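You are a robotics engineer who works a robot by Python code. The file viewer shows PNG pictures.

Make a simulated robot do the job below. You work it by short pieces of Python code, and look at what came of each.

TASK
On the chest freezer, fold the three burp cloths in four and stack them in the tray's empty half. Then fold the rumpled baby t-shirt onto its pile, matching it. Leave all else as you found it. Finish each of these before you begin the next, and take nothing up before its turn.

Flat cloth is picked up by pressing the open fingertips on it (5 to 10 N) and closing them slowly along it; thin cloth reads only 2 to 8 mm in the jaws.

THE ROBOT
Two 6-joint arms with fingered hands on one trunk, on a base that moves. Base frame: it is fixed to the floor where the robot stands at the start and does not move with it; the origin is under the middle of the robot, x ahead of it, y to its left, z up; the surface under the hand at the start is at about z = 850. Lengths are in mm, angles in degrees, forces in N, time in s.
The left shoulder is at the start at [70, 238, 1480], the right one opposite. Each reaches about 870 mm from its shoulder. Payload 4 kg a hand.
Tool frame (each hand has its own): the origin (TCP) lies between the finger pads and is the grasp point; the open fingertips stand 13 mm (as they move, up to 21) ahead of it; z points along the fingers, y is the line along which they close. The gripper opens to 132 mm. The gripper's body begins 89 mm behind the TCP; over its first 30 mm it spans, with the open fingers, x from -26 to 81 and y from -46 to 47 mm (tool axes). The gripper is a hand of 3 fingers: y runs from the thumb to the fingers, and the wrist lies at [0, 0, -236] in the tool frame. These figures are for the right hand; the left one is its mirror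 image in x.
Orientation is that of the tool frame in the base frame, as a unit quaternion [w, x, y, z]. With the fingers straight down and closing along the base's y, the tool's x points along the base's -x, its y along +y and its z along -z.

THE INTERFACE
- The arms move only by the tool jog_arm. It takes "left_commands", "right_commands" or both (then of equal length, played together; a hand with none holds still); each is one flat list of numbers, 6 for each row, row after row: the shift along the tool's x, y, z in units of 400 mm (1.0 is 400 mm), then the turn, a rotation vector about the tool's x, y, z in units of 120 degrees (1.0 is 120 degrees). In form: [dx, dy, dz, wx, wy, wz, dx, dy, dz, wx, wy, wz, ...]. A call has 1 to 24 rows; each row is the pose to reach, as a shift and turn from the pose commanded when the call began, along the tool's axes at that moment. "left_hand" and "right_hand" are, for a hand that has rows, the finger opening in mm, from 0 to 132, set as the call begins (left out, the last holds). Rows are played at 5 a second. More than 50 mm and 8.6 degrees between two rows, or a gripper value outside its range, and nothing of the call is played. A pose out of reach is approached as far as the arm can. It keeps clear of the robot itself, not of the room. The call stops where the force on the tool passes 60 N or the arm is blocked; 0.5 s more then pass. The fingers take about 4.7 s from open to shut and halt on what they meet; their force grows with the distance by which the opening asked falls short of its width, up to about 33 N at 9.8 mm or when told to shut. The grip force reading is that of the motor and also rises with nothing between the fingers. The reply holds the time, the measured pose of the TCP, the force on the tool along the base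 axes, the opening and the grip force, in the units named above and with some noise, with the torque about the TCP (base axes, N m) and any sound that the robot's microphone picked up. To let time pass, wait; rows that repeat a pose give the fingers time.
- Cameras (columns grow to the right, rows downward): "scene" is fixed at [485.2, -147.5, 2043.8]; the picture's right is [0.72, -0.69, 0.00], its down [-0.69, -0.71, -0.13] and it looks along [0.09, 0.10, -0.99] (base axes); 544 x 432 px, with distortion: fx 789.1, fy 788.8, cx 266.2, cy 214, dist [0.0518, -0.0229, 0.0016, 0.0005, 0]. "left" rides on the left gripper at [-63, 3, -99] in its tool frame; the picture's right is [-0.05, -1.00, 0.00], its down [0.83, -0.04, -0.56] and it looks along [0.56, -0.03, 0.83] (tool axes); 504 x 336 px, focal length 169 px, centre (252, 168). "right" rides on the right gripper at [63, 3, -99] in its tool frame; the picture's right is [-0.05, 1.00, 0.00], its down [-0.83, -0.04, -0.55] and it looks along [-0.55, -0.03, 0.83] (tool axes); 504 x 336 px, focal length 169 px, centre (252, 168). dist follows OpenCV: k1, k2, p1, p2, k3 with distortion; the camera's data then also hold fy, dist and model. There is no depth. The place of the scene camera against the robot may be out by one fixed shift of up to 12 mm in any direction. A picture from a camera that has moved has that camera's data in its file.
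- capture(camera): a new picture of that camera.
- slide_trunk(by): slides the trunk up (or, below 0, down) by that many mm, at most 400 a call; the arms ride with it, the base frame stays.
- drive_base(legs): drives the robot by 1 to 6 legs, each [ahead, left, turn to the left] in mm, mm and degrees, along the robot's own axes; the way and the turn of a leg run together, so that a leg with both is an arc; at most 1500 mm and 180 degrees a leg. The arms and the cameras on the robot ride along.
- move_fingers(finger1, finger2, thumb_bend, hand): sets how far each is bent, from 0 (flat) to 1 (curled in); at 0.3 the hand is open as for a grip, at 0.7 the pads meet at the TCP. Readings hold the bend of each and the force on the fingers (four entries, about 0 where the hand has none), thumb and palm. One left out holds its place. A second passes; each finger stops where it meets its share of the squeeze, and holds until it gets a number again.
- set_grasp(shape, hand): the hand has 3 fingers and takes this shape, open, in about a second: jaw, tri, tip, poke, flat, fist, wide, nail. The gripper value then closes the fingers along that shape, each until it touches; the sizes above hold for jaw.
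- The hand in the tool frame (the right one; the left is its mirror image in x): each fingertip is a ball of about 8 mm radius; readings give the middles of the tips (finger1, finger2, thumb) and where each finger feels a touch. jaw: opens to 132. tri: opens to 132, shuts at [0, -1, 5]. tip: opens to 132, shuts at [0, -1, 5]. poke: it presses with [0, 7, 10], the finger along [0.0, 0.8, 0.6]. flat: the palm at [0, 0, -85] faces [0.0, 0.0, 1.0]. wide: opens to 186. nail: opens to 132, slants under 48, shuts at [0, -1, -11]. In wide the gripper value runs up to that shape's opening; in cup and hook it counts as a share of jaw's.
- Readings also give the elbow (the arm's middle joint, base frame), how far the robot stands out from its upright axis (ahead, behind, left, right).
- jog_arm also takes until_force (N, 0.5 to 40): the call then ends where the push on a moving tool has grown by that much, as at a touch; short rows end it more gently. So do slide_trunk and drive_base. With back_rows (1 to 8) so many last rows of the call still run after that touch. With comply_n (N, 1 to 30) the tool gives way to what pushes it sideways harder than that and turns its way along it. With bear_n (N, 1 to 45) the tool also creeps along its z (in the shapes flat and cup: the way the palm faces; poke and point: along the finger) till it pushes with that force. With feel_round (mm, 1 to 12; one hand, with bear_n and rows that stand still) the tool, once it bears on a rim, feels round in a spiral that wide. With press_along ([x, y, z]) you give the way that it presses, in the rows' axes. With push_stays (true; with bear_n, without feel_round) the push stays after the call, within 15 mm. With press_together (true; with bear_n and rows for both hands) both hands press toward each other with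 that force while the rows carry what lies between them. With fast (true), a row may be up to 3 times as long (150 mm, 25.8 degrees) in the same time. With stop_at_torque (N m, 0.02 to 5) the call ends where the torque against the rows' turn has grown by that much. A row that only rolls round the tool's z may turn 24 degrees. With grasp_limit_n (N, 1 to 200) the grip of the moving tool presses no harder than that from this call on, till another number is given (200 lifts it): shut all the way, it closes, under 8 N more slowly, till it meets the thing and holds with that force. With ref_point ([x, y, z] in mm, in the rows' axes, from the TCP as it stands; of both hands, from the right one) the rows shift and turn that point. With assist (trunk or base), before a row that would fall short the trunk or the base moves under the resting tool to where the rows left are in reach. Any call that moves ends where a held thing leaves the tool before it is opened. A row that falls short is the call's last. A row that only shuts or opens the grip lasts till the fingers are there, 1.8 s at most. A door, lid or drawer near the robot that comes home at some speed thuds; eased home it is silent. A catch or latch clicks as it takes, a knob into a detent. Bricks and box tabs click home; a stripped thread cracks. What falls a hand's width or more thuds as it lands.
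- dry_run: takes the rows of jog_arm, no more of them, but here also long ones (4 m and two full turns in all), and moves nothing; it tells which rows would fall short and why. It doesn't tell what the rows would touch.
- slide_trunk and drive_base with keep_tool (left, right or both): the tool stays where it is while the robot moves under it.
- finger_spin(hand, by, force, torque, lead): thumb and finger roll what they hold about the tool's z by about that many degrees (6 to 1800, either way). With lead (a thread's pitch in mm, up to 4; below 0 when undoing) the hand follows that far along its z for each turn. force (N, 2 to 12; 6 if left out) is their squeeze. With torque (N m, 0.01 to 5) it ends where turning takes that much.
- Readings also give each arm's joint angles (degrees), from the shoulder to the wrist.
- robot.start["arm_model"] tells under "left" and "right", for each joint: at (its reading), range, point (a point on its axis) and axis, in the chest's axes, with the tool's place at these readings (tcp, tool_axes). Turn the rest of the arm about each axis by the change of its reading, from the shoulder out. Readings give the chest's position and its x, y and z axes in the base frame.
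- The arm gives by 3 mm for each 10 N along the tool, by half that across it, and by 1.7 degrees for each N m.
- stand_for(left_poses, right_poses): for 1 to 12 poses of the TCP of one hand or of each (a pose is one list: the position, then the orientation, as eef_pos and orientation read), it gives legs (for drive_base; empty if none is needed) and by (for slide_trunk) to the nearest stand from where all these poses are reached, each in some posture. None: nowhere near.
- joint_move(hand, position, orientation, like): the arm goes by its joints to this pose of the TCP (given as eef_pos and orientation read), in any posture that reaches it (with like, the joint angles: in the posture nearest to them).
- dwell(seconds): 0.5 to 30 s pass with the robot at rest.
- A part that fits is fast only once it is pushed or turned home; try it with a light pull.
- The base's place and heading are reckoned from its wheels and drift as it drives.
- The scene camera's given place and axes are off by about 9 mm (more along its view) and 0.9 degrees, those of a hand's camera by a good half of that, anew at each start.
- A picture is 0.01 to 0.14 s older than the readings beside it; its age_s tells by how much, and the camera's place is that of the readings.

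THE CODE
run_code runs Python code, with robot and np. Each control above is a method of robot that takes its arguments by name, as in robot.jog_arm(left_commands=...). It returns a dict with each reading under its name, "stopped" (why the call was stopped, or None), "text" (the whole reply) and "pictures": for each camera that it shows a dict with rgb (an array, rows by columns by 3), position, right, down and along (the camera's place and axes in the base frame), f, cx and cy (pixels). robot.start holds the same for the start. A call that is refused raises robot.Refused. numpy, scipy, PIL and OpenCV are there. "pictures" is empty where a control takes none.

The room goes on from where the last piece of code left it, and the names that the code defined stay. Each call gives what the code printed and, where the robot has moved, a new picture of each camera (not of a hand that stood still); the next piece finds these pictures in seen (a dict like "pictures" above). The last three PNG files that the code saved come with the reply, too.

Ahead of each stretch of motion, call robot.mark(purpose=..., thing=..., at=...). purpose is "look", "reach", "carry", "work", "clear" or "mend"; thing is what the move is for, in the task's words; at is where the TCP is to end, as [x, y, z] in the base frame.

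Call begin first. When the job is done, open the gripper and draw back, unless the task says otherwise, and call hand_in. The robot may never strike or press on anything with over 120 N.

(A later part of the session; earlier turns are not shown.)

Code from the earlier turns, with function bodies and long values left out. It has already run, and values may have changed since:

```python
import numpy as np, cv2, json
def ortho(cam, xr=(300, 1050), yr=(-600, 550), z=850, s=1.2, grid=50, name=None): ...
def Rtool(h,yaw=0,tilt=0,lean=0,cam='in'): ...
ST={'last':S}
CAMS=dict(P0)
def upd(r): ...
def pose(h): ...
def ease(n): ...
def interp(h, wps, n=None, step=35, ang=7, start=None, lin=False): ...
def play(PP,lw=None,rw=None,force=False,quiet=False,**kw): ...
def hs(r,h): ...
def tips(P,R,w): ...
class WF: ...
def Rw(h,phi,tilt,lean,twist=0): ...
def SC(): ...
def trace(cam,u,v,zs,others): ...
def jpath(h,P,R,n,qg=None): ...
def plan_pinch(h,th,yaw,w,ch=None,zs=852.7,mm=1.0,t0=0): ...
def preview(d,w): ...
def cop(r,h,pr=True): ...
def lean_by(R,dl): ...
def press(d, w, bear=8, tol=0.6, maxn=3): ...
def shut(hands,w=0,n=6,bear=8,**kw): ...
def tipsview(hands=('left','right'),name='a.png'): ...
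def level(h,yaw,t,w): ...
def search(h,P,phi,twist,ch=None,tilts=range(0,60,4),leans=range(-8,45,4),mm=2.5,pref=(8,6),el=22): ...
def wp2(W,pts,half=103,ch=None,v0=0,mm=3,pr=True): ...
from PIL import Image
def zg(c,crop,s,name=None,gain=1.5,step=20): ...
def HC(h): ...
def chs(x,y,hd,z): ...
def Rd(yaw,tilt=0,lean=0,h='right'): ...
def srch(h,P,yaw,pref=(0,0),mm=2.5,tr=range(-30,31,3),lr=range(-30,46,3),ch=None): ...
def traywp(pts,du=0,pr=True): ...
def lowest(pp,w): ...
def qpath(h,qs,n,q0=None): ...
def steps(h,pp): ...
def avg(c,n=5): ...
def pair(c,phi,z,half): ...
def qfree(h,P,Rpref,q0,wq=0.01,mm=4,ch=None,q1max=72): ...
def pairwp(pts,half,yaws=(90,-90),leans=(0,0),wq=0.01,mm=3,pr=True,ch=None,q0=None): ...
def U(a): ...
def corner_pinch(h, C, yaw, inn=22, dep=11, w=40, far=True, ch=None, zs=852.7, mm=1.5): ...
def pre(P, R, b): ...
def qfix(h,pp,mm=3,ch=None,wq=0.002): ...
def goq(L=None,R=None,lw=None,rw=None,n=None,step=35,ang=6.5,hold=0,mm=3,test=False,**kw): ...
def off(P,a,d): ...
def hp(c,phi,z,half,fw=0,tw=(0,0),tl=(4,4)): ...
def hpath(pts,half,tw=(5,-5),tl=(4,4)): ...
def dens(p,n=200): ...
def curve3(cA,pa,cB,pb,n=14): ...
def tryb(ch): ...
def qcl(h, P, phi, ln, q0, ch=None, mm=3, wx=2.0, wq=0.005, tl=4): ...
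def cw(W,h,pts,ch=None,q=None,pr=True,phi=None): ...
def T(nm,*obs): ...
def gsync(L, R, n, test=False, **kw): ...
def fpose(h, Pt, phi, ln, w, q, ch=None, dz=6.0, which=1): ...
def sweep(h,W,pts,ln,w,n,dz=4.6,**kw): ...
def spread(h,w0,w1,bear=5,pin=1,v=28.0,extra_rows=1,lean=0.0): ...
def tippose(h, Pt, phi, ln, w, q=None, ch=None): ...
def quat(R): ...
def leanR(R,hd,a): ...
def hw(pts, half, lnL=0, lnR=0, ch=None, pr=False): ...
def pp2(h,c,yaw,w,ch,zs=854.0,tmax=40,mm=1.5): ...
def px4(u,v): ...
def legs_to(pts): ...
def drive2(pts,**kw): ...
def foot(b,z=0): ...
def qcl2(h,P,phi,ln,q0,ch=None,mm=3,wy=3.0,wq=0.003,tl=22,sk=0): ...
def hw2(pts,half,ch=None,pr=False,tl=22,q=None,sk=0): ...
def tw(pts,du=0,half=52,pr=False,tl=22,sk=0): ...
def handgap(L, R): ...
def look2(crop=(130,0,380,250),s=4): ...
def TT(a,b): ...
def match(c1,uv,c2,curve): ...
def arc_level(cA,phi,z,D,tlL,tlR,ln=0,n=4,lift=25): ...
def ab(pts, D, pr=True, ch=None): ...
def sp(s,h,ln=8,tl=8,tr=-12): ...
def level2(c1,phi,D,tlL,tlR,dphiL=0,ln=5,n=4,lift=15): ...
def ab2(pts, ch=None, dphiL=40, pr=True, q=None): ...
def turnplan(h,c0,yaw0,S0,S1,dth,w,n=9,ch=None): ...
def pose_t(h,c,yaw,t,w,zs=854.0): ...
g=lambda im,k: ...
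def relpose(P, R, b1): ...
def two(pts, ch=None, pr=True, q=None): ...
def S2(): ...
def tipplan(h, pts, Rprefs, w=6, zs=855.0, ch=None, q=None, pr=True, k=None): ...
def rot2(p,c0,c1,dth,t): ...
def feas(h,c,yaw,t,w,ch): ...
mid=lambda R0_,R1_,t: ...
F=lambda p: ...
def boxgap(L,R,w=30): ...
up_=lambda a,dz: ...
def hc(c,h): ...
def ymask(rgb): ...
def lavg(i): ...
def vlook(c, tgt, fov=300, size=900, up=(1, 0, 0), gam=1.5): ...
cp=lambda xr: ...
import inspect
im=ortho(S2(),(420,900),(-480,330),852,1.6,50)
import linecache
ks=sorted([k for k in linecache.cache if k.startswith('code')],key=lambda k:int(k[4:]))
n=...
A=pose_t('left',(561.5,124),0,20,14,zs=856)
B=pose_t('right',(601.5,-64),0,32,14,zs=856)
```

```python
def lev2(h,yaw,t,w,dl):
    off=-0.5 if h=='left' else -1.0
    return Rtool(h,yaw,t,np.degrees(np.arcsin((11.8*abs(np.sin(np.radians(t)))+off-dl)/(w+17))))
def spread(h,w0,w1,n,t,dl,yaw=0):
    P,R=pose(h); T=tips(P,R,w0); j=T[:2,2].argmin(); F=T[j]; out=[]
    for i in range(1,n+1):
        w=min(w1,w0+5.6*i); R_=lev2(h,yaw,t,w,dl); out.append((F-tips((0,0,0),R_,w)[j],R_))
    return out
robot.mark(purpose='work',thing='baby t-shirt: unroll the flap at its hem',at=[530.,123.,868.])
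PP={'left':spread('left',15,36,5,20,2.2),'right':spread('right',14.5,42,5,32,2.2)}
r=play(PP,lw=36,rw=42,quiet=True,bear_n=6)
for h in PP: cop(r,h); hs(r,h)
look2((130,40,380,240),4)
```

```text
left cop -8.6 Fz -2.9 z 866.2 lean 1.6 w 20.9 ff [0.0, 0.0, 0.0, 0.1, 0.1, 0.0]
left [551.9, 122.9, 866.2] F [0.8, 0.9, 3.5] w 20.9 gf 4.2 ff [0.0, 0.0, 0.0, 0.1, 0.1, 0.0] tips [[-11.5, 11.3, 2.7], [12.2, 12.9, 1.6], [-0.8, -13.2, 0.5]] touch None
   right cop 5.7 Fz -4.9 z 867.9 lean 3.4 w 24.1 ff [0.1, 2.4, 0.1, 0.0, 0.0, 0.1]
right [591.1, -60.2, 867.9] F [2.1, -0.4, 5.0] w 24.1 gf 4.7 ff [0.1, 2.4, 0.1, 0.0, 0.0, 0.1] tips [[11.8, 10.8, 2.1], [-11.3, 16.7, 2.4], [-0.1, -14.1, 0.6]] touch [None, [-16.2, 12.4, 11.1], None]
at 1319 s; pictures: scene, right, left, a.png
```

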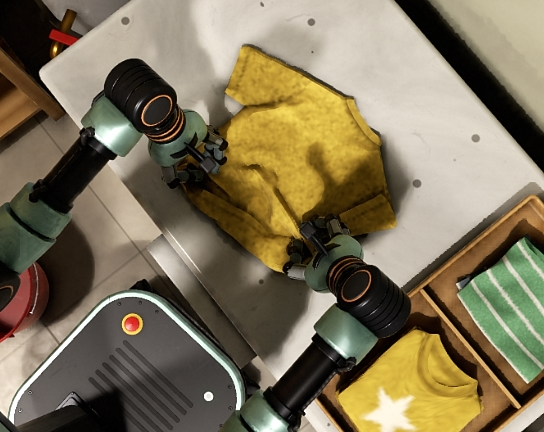

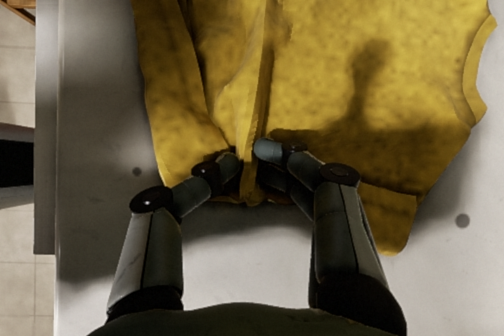

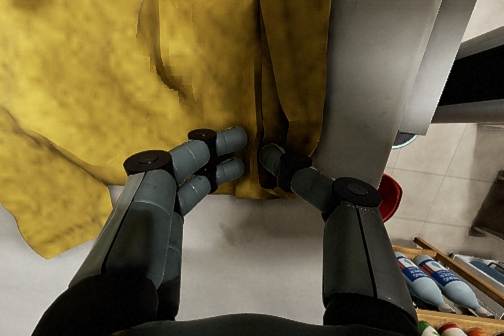

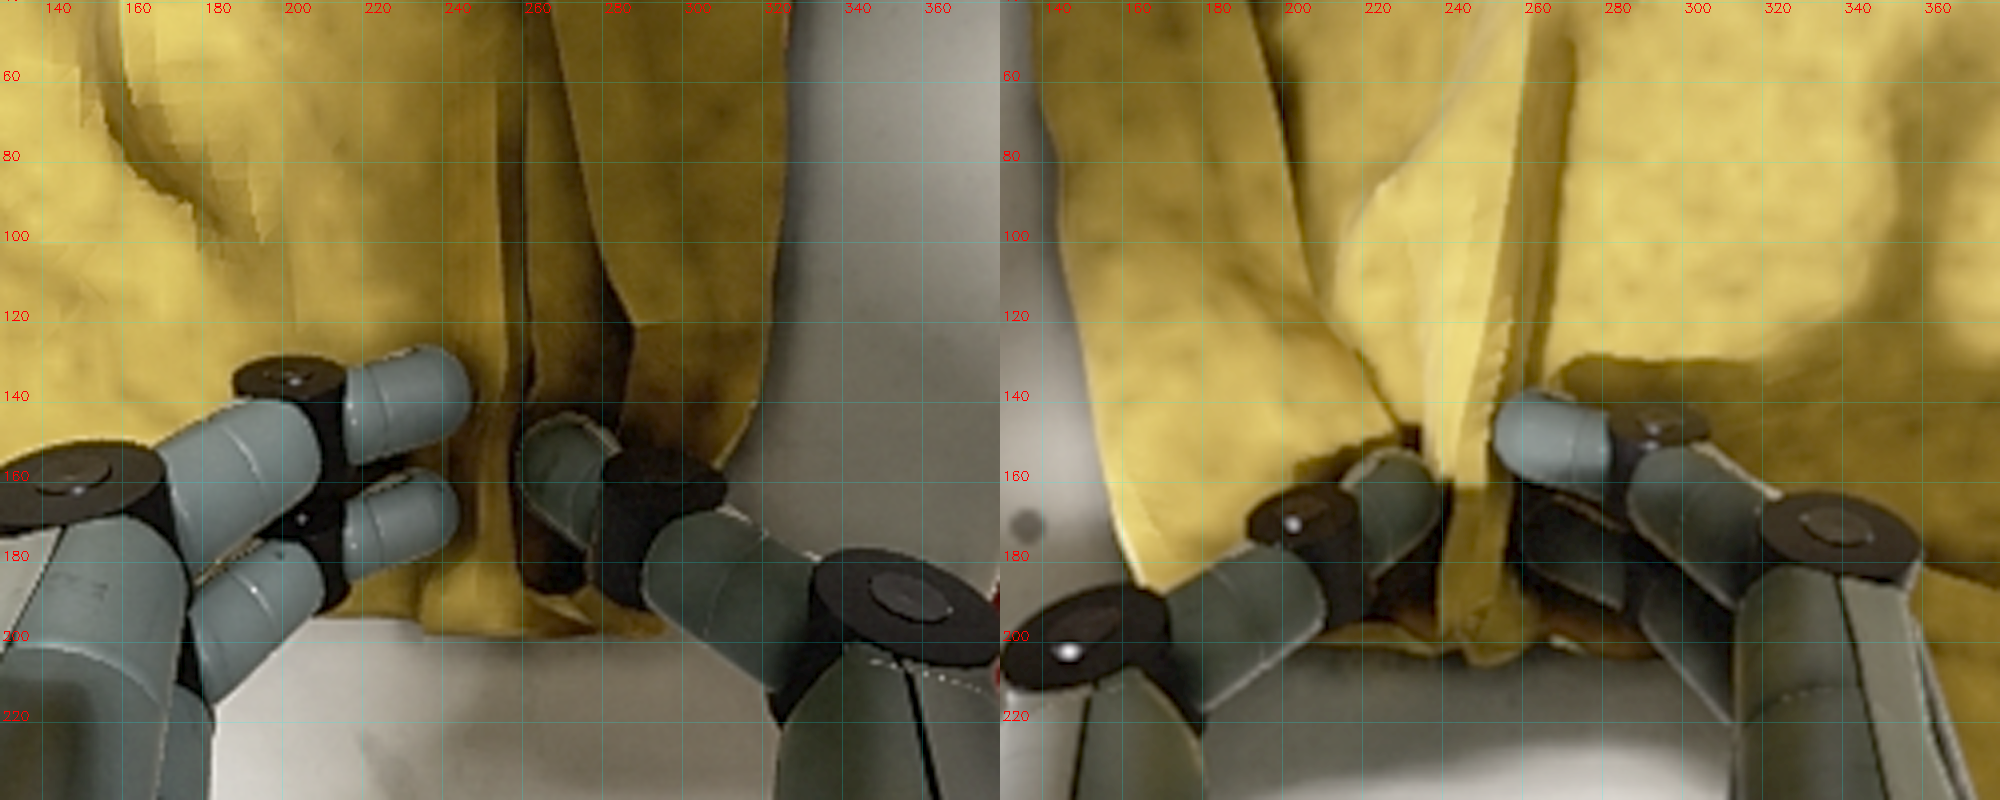

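```python
avg('scene',6)
Image.fromarray(g(ortho(S2(),xr=(440,860),yr=(-180,270),z=857,s=3,grid=20),1.3)).save('a.png')
r=upd(robot.dwell(seconds=0.5)) if False else None
for h in ('left','right'):
    c=robot.capture(camera=h); print({k:v for k,v in c.items() if k.startswith(h+'_') and ('tips' in k or 'width' in k or 'bend' in k or 'force' in k)})
Image.fromarray(np.hstack([g(ortho(HC(h),xr=(470,700),yr=yr,z=858,s=4.5,grid=10),1.6) for h,yr in (('left',(10,180)),('right',(-120,50)))])).save('b.png')
```

```text
{}
{}
at 1319 s; pictures: a.png, b.png
```

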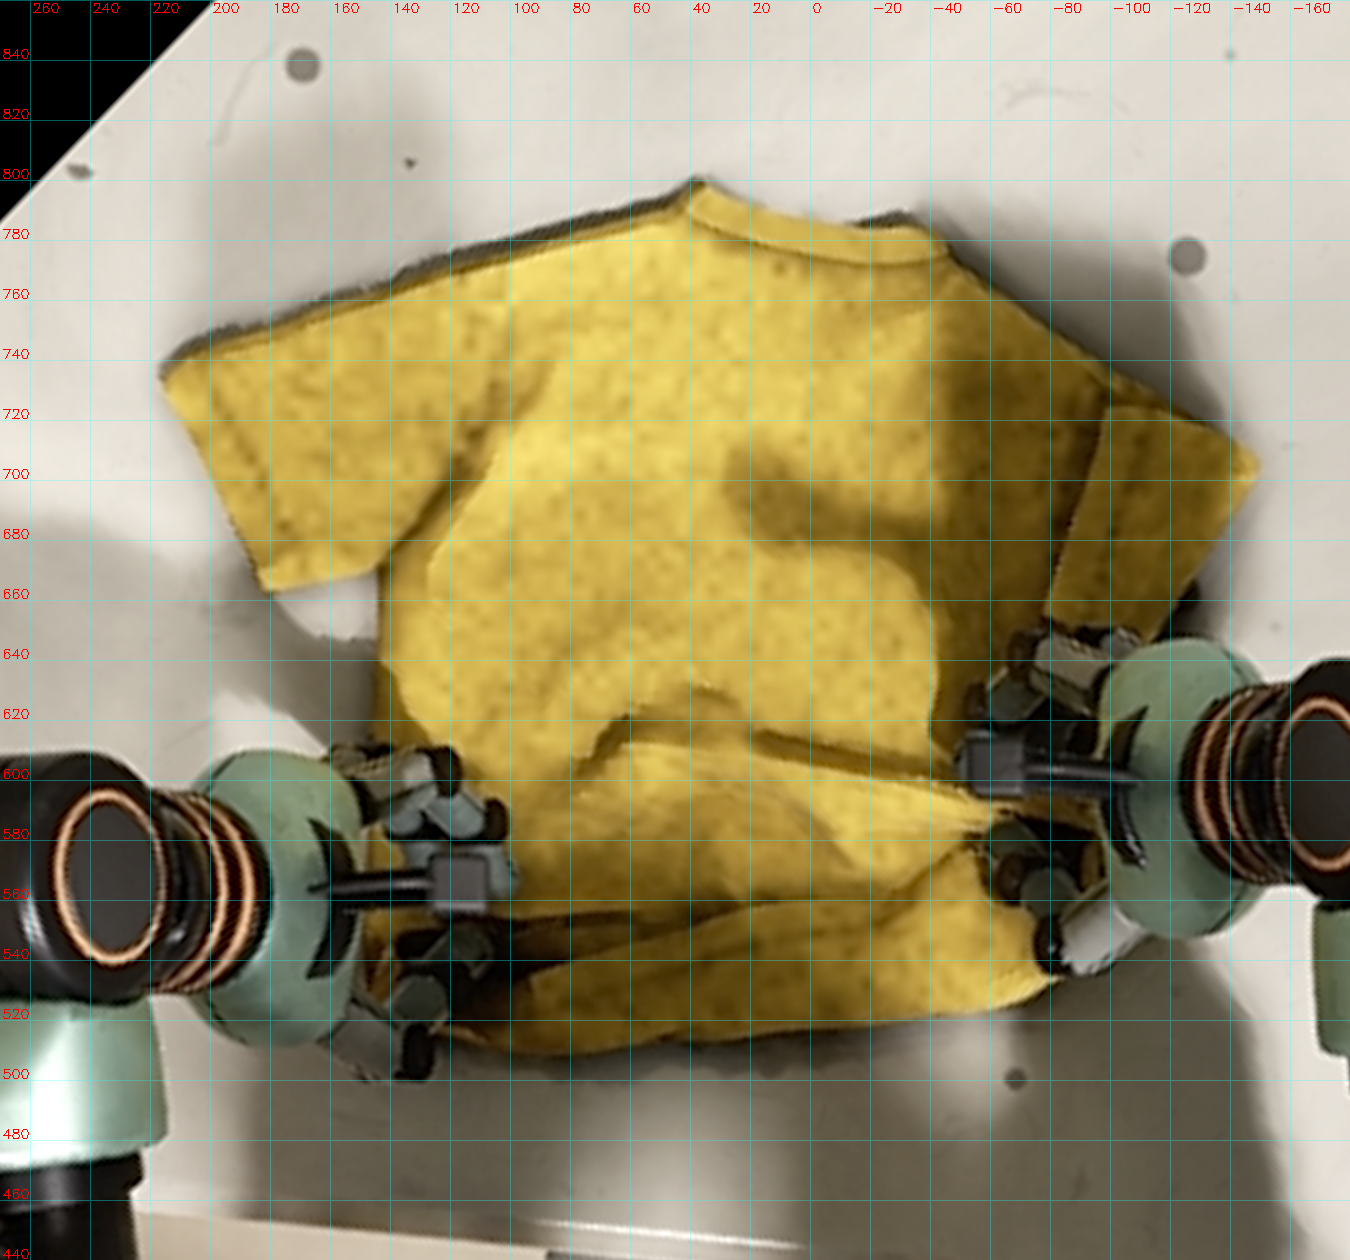

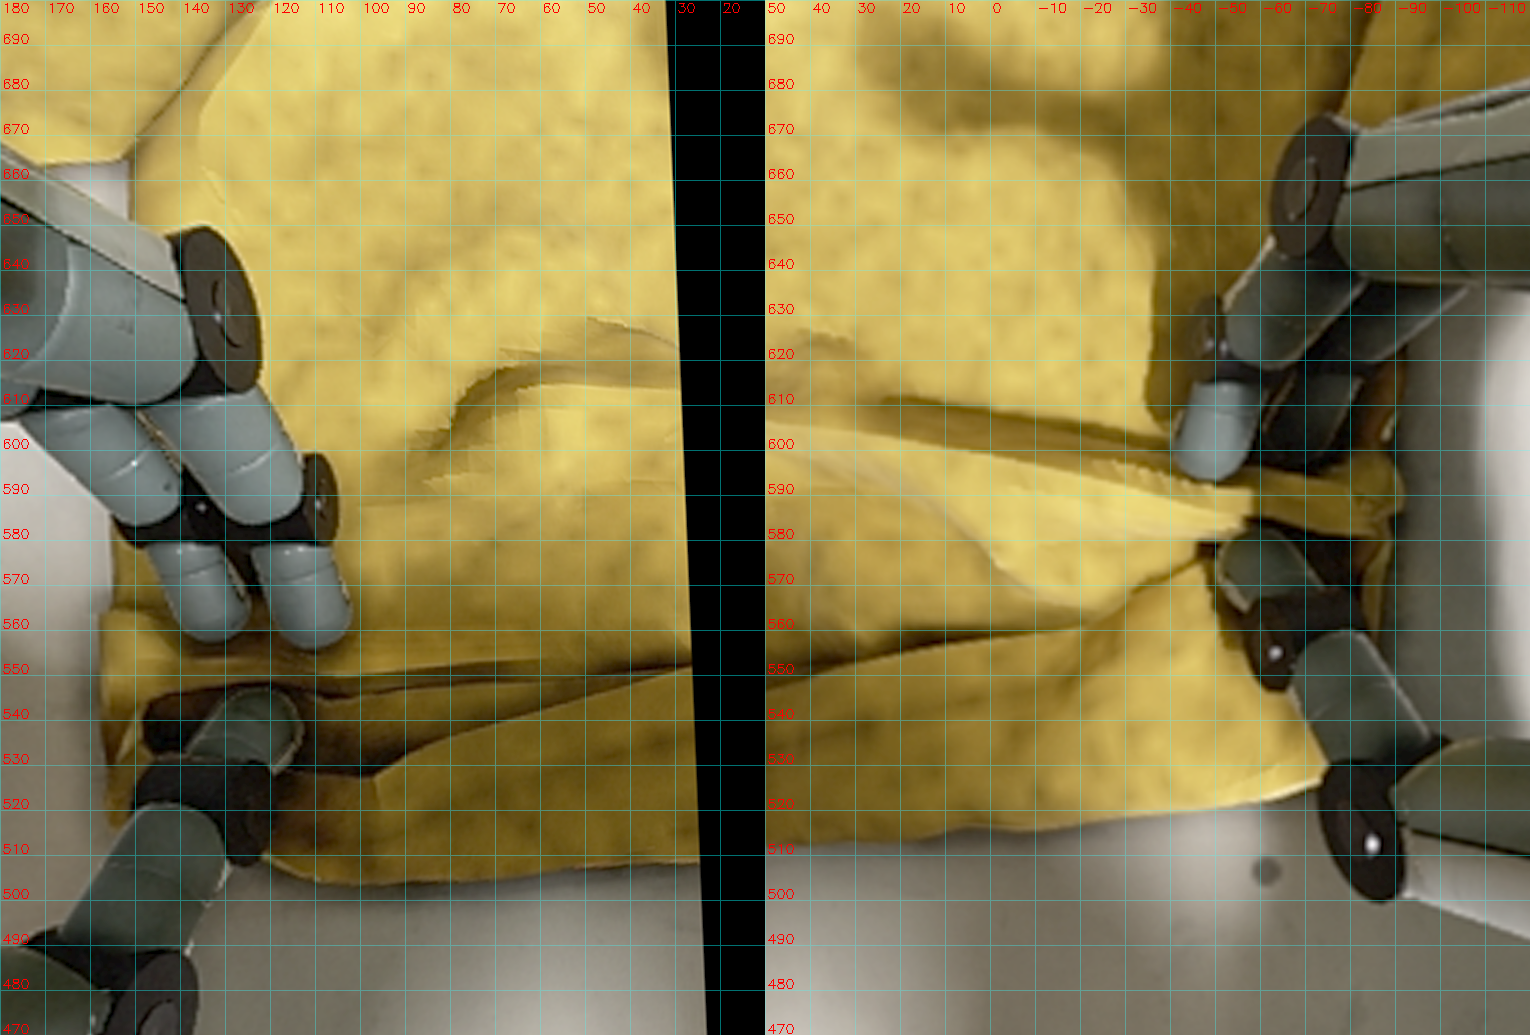

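```python
tt=np.r_[0,ease(14)]
Lp=tipplan('left',[np.array([712,150])+t*np.array([52,6]) for t in tt],[Rtool('left',4,10,18+6*t) for t in tt],w=32,zs=854.5,k=2,pr=False)
Rp=tipplan('right',[np.array([692,-98])+t*np.array([38,-64]) for t in tt],[Rtool('right',4,22-12*t,18+6*t) for t in tt],w=32,zs=856.5,k=2,pr=False)
for p in (Lp[0],Lp[-1],Rp[0],Rp[-1]): print(p[0].round(),p[1][:,2].round(2),tips(*p,32).round())
pl,pr_=pose('left'),pose('right')
robot.mark(purpose='mend',thing='baby t-shirt: pull it flat and unroll its right cuff',at=[float(x) for x in Rp[0][0]])
r=goq([up_(pl,12),up_(pl,40),up_(Lp[0],45),up_(Lp[0],22)],[up_(pr_,12),up_(pr_,45),up_(Rp[0],45),up_(Rp[0],22)],lw=32,rw=32,step=25)
avg('scene',6); avg('right',6); avg('left',4)
Image.fromarray(g(ortho(S2(),xr=(440,860),yr=(-180,270),z=857,s=3,grid=20),1.3)).save('a.png')
Image.fromarray(g(ortho(HC('right'),xr=(500,800),yr=(-180,100),z=858,s=4,grid=10),1.6)).save('b.png')
```

```text
[734. 152. 874.] [ 0.32 -0.15 -0.94] [[759. 165. 875.]
 [759. 141. 879.]
 [712. 150. 862.]]
[785. 158. 876.] [ 0.41 -0.15 -0.9 ] [[809. 171. 880.]
 [809. 147. 883.]
 [764. 156. 862.]]
[714. -98. 876.] [ 0.26  0.39 -0.88] [[ 737.  -83.  883.]
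 [ 741. -105.  874.]
 [ 692.  -98.  864.]]
[ 751. -161.  878.] [ 0.39  0.2  -0.9 ] [[ 773. -147.  885.]
 [ 777. -170.  882.]
 [ 730. -162.  864.]]
left dev max 2 end 0 (np.float64(41.4), np.float64(3.8))
right dev max 3 end 0 (np.float64(32.2), np.float64(4.3))
NOTE ["left joints allow a turn about the tool's z of: [170.0, -170.0]", "right joints allow a turn about the tool's z of: [170.0, -170.0]"]
t 1321.9 stopped None
  left [734.4, 152.2, 893.6] F [0.4, 0.0, 0.9] w 30.6 gf 0.0 q [31.7, -7.1, 0.0, 63.0, 3.1, -76.9, 1.0]
  right [713.1, -97.1, 892.9] F [0.2, 0.4, -0.6] w 31.4 gf 0.1 q [24.3, -5.1, 0.0, 72.5, 17.0, -79.8, -2.7]
at 1322 s; pictures: scene, right, left, a.png, b.png
```

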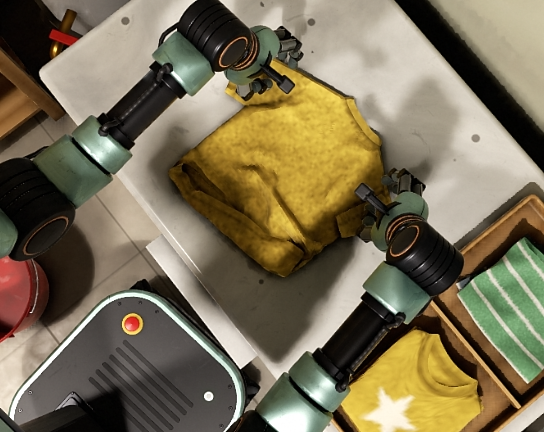

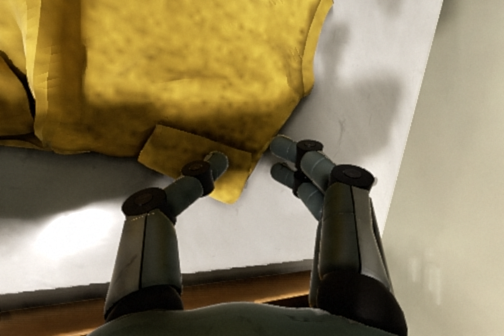

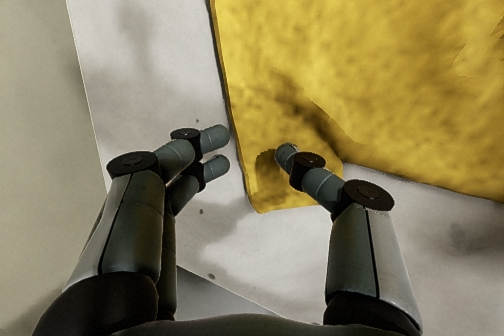

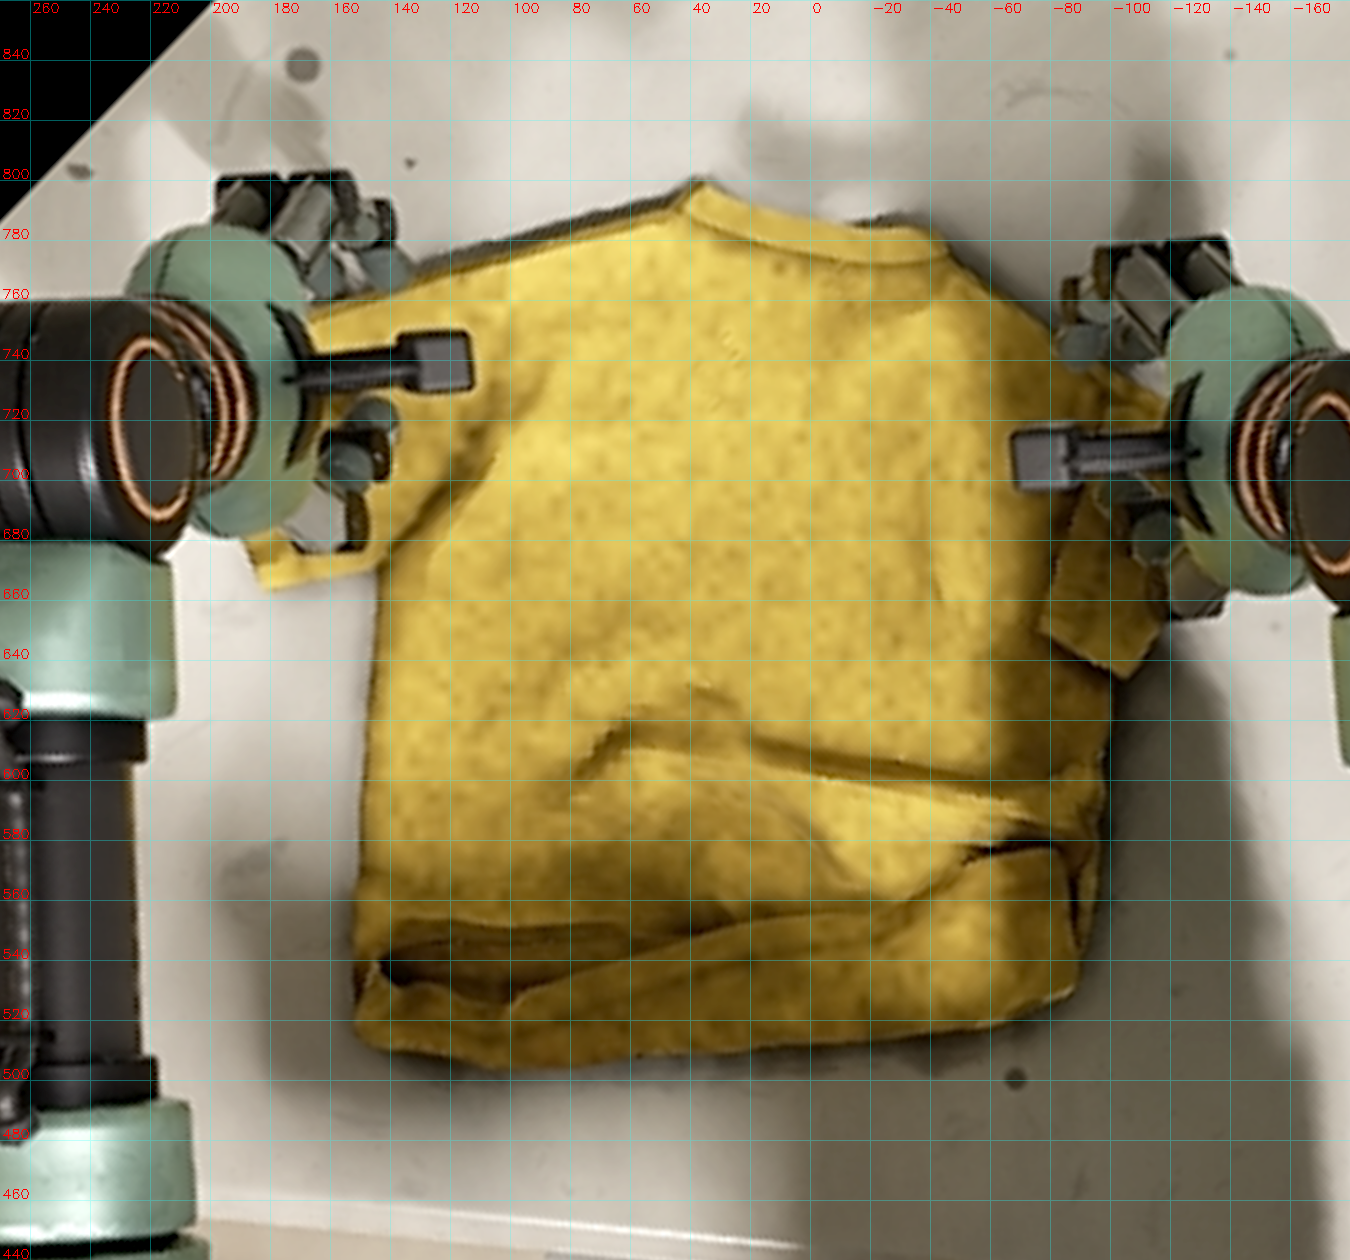

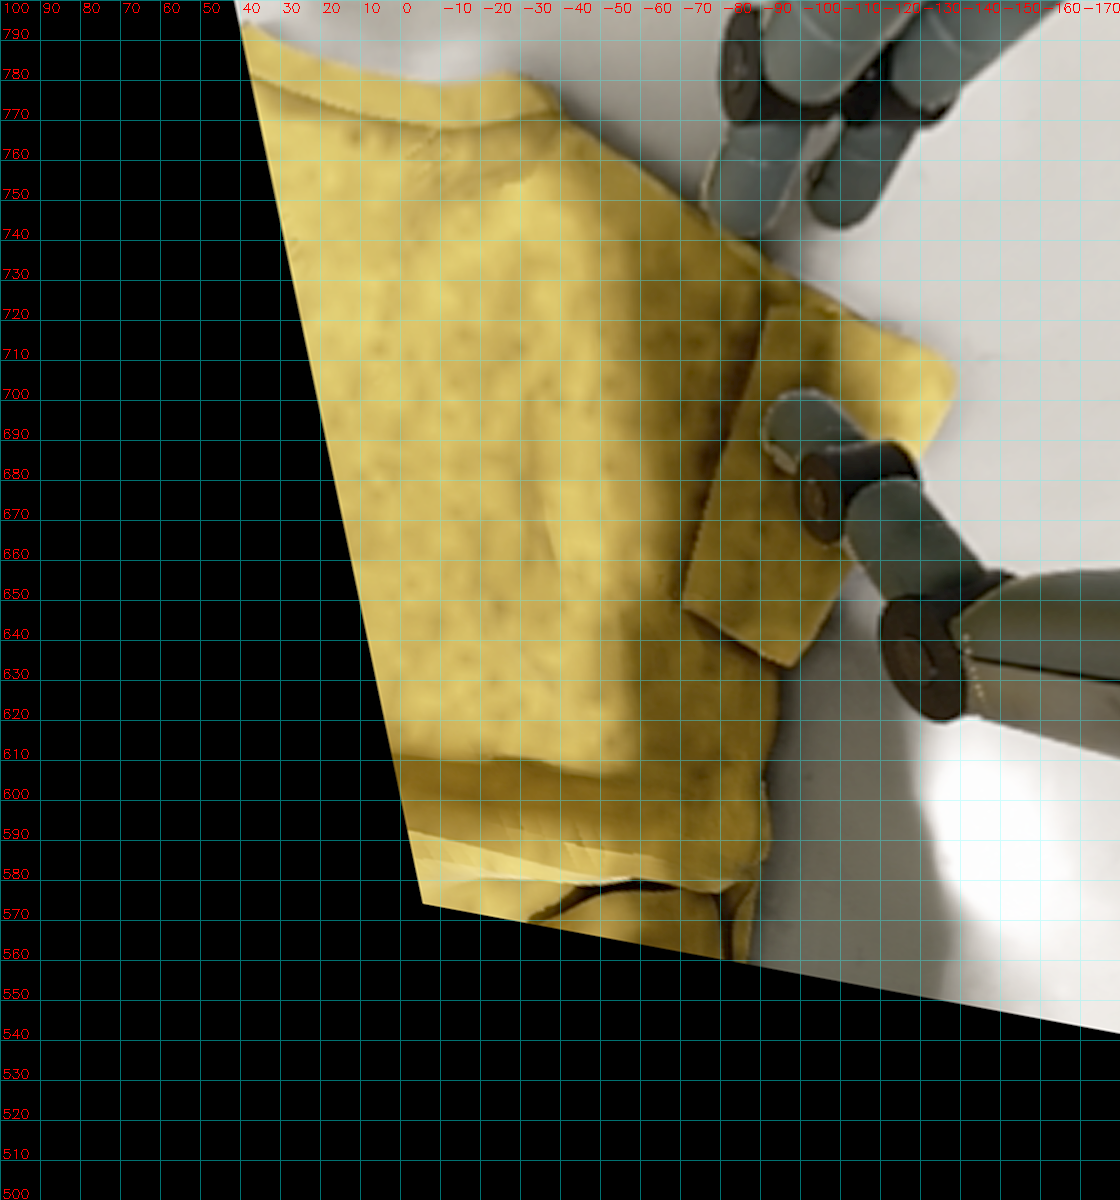

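```python
Rp=tipplan('right',[np.array([691,-93])+t*np.array([38,-68]) for t in tt],[Rtool('right',4,22-12*t,20+4*t) for t in tt],w=32,zs=856,k=2,pr=False)
r=play({'left':interp('left',[Lp[0]],3)+[Lp[0]]*2,'right':interp('right',[Rp[0]],3)+[Rp[0]]*2},quiet=True,until_force=2.5) if False else None
r=goq(L=[up_(Lp[0],8)],R=[up_(Rp[0],8)],quiet=True,n=2)
r=play({'left':interp('left',[Lp[0]],2)+[Lp[0]]*2,'right':interp('right',[Rp[0]],2)+[Rp[0]]*2},quiet=True,bear_n=4)
for h in ('left','right'): hs(r,h)
robot.mark(purpose='work',thing='baby t-shirt: pull it flat and unroll its right cuff',at=[float(x) for x in Rp[-1][0]])
def relz(h,PP):
    dz=pose(h)[0][2]-PP[0][0][2]; return [(p+[0,0,dz],r_) for p,r_ in PP[1:]]
r=play({'left':relz('left',Lp),'right':relz('right',Rp)},bear_n=4)
avg('scene',6); avg('right',6)
Image.fromarray(g(ortho(S2(),xr=(460,880),yr=(-200,270),z=857,s=3,grid=20),1.3)).save('a.png')
Image.fromarray(zg(CAMS['right'],(60,0,360,240),4,None,1.5,20)).save('b.png')
```

```text
left [734.1, 152.1, 872.6] F [0.7, -0.1, 3.0] w 31.4 gf 0.0 ff [0.1, 0.1, 0.1, 0.0, 0.0, 0.0] tips [[-12.3, 23.9, 6.4], [12.2, 25.1, 4.6], [-0.4, -23.6, 3.3]] touch None
right [713.3, -91.4, 874.9] F [-0.7, -0.7, 6.4] w 30.8 gf 0.1 ff [0.1, 0.0, 0.0, 0.0, 0.1, 0.1] tips [[12.4, 23.5, 4.9], [-11.6, 23.7, 4.9], [0.3, -22.9, 4.9]] touch None
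NOTE ["left joints allow a turn about the tool's z of: [170.0, -170.0]", "right joints allow a turn about the tool's z of: [170.0, -170.0]"]
t 1327.6 stopped None
  left [784.7, 156.4, 875.2] F [-0.3, -3.6, 2.0] w 31.9 gf 0.1 q [39.5, -5.9, 0.0, 44.8, 5.5, -60.0, -1.3]
  right [749.6, -156.8, 877.6] F [-1.0, 4.3, 6.4] w 31.5 gf 0.0 q [25.0, -2.7, 0.0, 69.2, 8.1, -70.3, -2.2]
at 1328 s; pictures: scene, right, left, a.png, b.png
```

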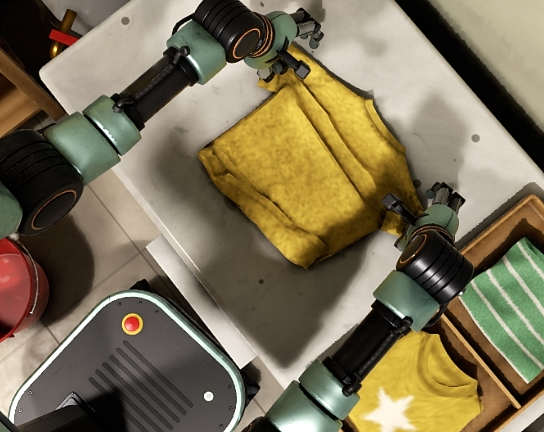

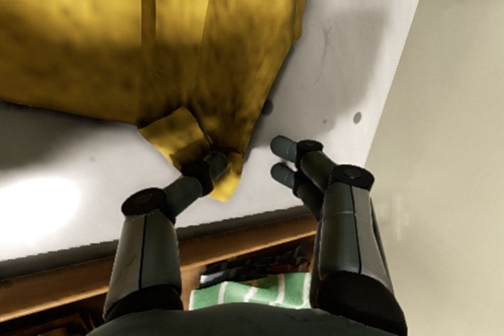

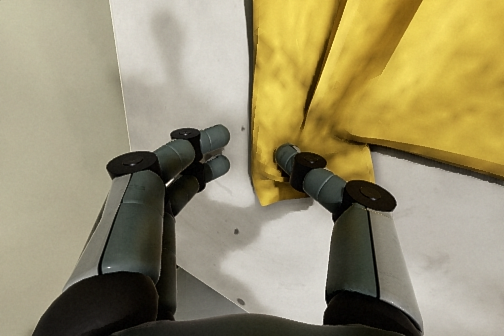

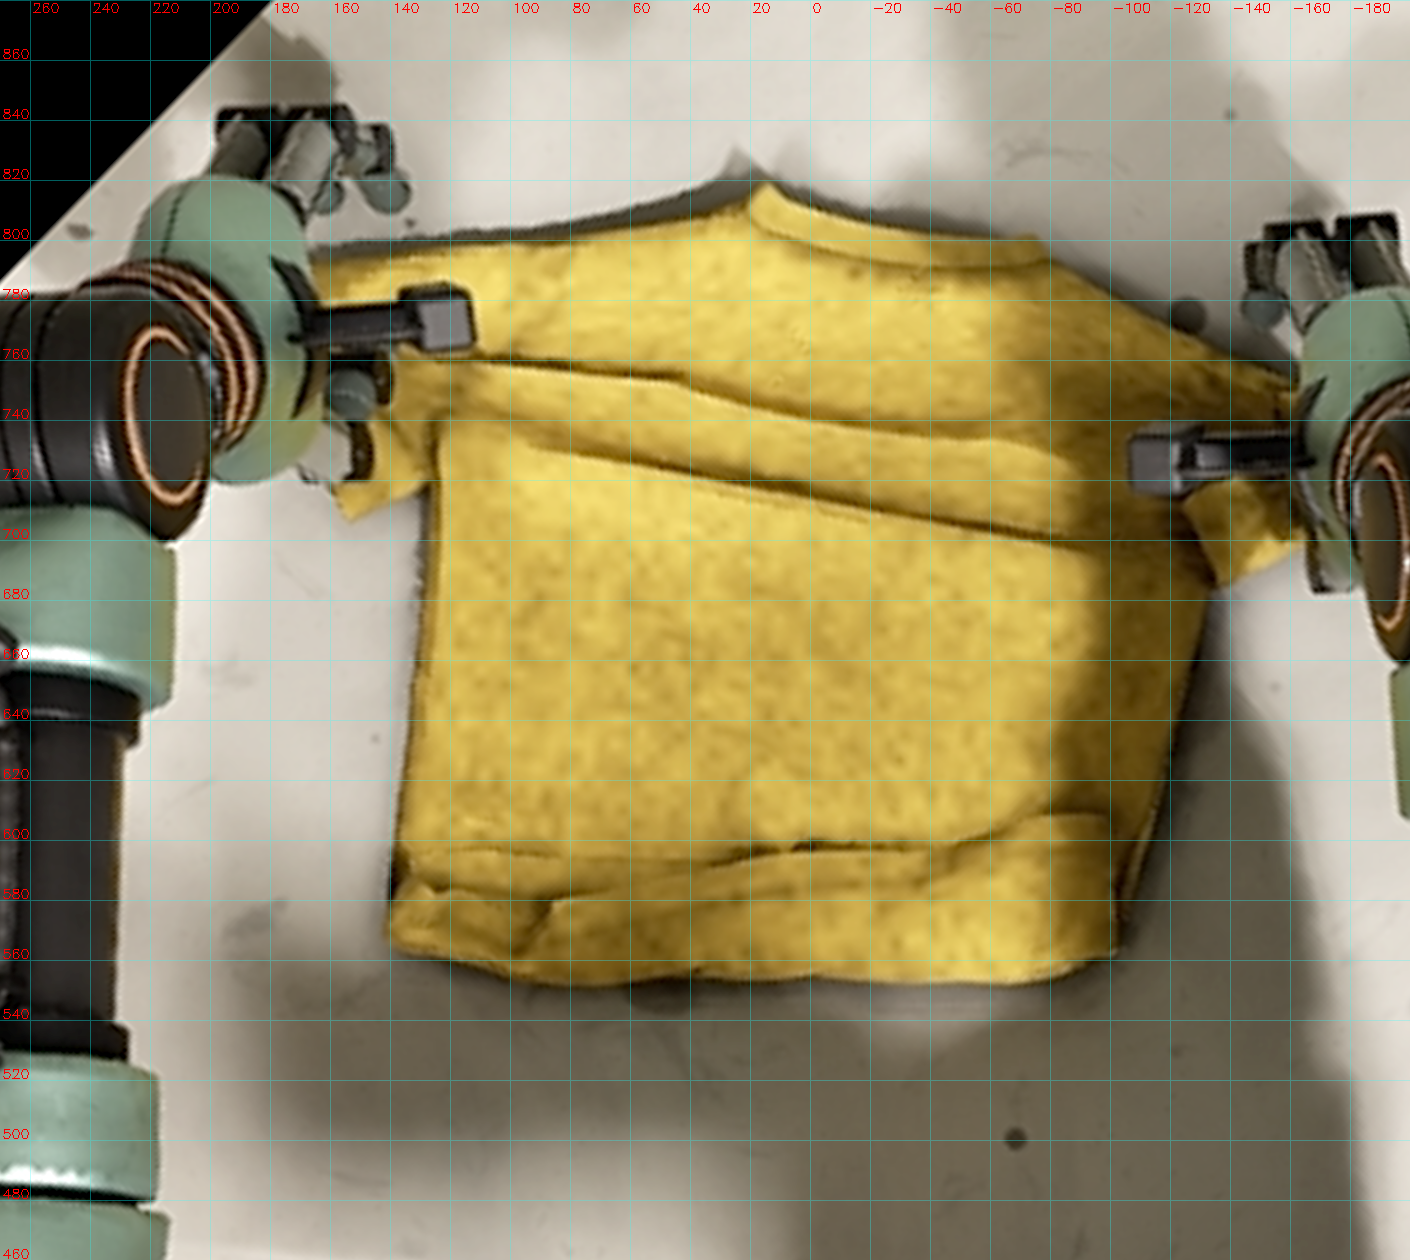

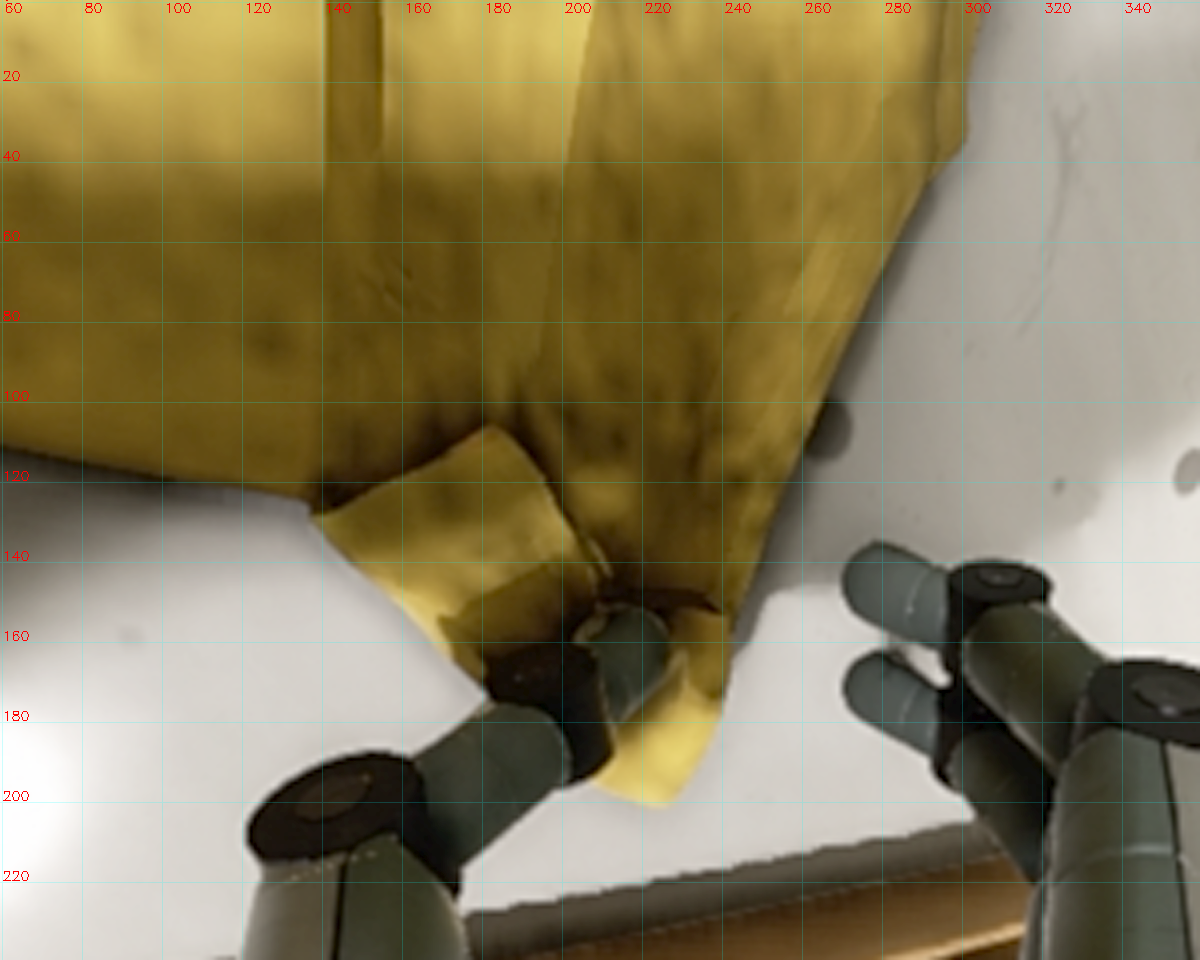

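```python
r=ST['last']; print({k:r[k] for k in r if 'stands' in k or 'robot x' in k or 'trunk' in k})
import time
t0=time.time()
for z in (1375,1320):
  ch=chs(93.2,-30.5,4.2,z)
  for h,cs,yaw in (('left',[(720,140),(750,140),(780,140)],8),('right',[(700,-135),(730,-135),(760,-135)],-22)):
    print(z,h,[(c,(lambda a:a and a[2])(pp2(h,c,yaw,34,ch,zs=855))) for c in cs])
print(time.time()-t0)
Image.fromarray(g(ortho(S2(),xr=(50,600),yr=(-420,520),z=300,s=1.4,grid=50),1.5)).save('a.png')
```

```text
{'trunk travel left (down, up)': [-821.0, 119.0], 'robot x, y, heading': [92.8, -30.5, 4.2], 'stands out': [750.0, 250.0, 300.0, 300.0]}
1375 left [((720, 140), 4), ((750, 140), None), ((780, 140), None)]
1375 right [((700, -135), 0), ((730, -135), 0), ((760, -135), 8)]
1320 left [((720, 140), 0), ((750, 140), 8), ((780, 140), None)]
1320 right [((700, -135), 0), ((730, -135), 0), ((760, -135), 0)]
1.892688512802124
at 1328 s; pictures: a.png
```

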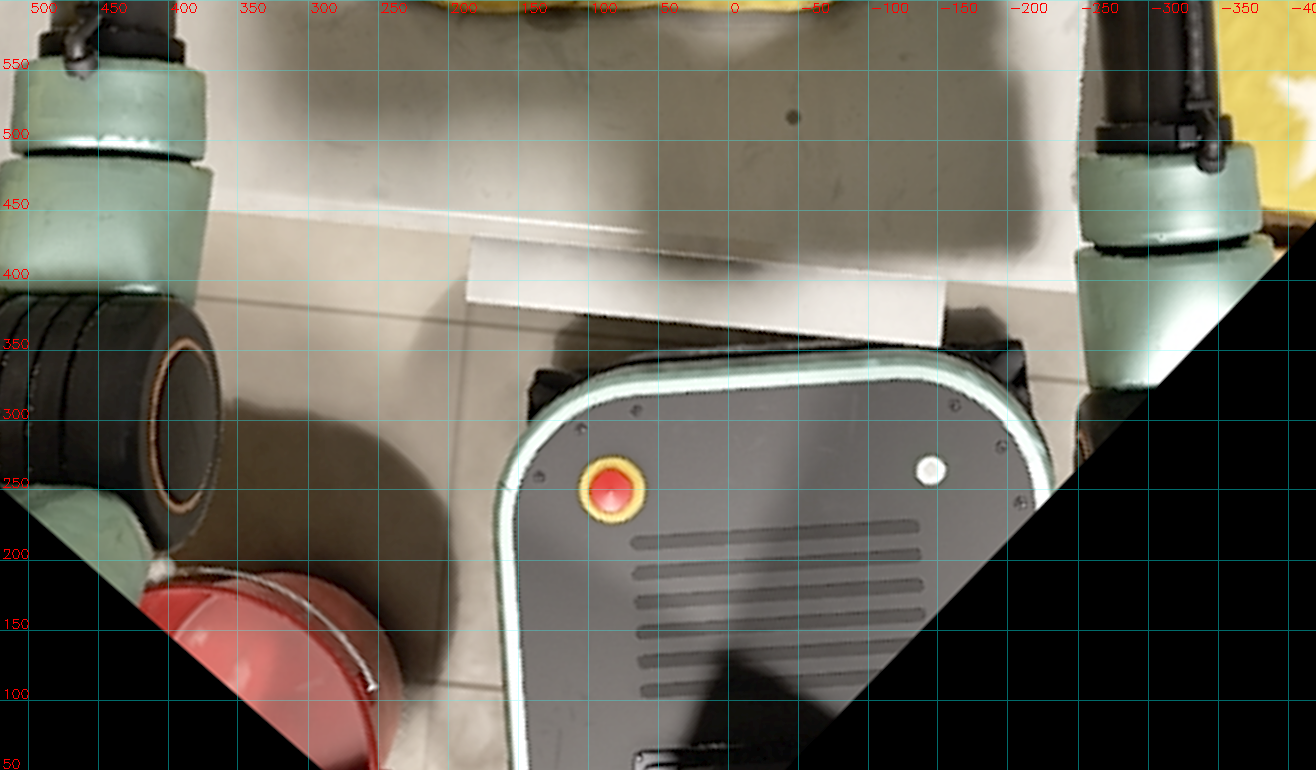

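```python
def tipnow(h,w,k=2): return tips(*pose(h),w)[k]
a,b=tipnow('left',32),tipnow('right',32); print(a,b)
tt=np.r_[0,ease(9)]
Lp=tipplan('left',[a[:2]+t*np.array([-62,4]) for t in tt],[Rtool('left',4,10,24-6*t) for t in tt],w=32,zs=a[2]-8,k=2,pr=False)
Rp=tipplan('right',[b[:2]+t*np.array([-40,38]) for t in tt],[Rtool('right',4,10+6*t,24-4*t) for t in tt],w=32,zs=b[2]-8,k=2,pr=False)
robot.mark(purpose='mend',thing='baby t-shirt: ease the stretch and draw its shoulders into reach',at=[float(x) for x in Lp[-1][0]])
r=play({'left':Lp[1:],'right':Rp[1:]},bear_n=4,quiet=True)
A=pose_t('left',(722,140),8,8,34,zs=855); B=pose_t('right',(715,-115),-20,6,34,zs=855)
robot.mark(purpose='reach',thing='baby t-shirt: the top edges of its sleeves',at=[float(x) for x in A[0]])
pl,pr_=pose('left'),pose('right')
r=goq([up_(pl,15),up_(A,45)],[up_(pr_,15),up_(B,45)],lw=34,rw=34,step=25)
avg('scene',6); avg('right',6); avg('left',6)
Image.fromarray(g(ortho(S2(),xr=(440,860),yr=(-200,270),z=857,s=3,grid=20),1.3)).save('a.png')
Image.fromarray(np.hstack([g(ortho(HC(h),xr=(620,820),yr=yr,z=857,s=4.5,grid=10),1.6) for h,yr in (('left',(40,230)),('right',(-190,0)))])).save('b.png')
```

```text
[764.10066287 154.22471494 861.48885692] [ 728.81900037 -157.34141493  864.00158376]
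NOTE ["left joints allow a turn about the tool's z of: [180.0, -160.0]", "right joints allow a turn about the tool's z of: [140.0, -200.0]"]
FELL SHORT 8.12122587108287 ["left joints allow a turn about the tool's z of: [180.0, -160.0]", "right joints allow a turn about the tool's z of: [140.0, -200.0]"]
t 1332.1 stopped None
  left [719.3, 140.5, 906.5] F [0.2, 0.4, 0.3] w 33.4 gf 0.0 q [44.9, -8.1, 0.0, 45.1, 1.9, -88.4, 9.3]
  right [713.1, -114.4, 909.8] F [0.4, 0.0, -1.1] w 33.1 gf 0.0 q [36.8, -9.9, 0.0, 59.5, -2.8, -93.6, 29.6]
at 1332 s; pictures: scene, right, left, a.png, b.png
```

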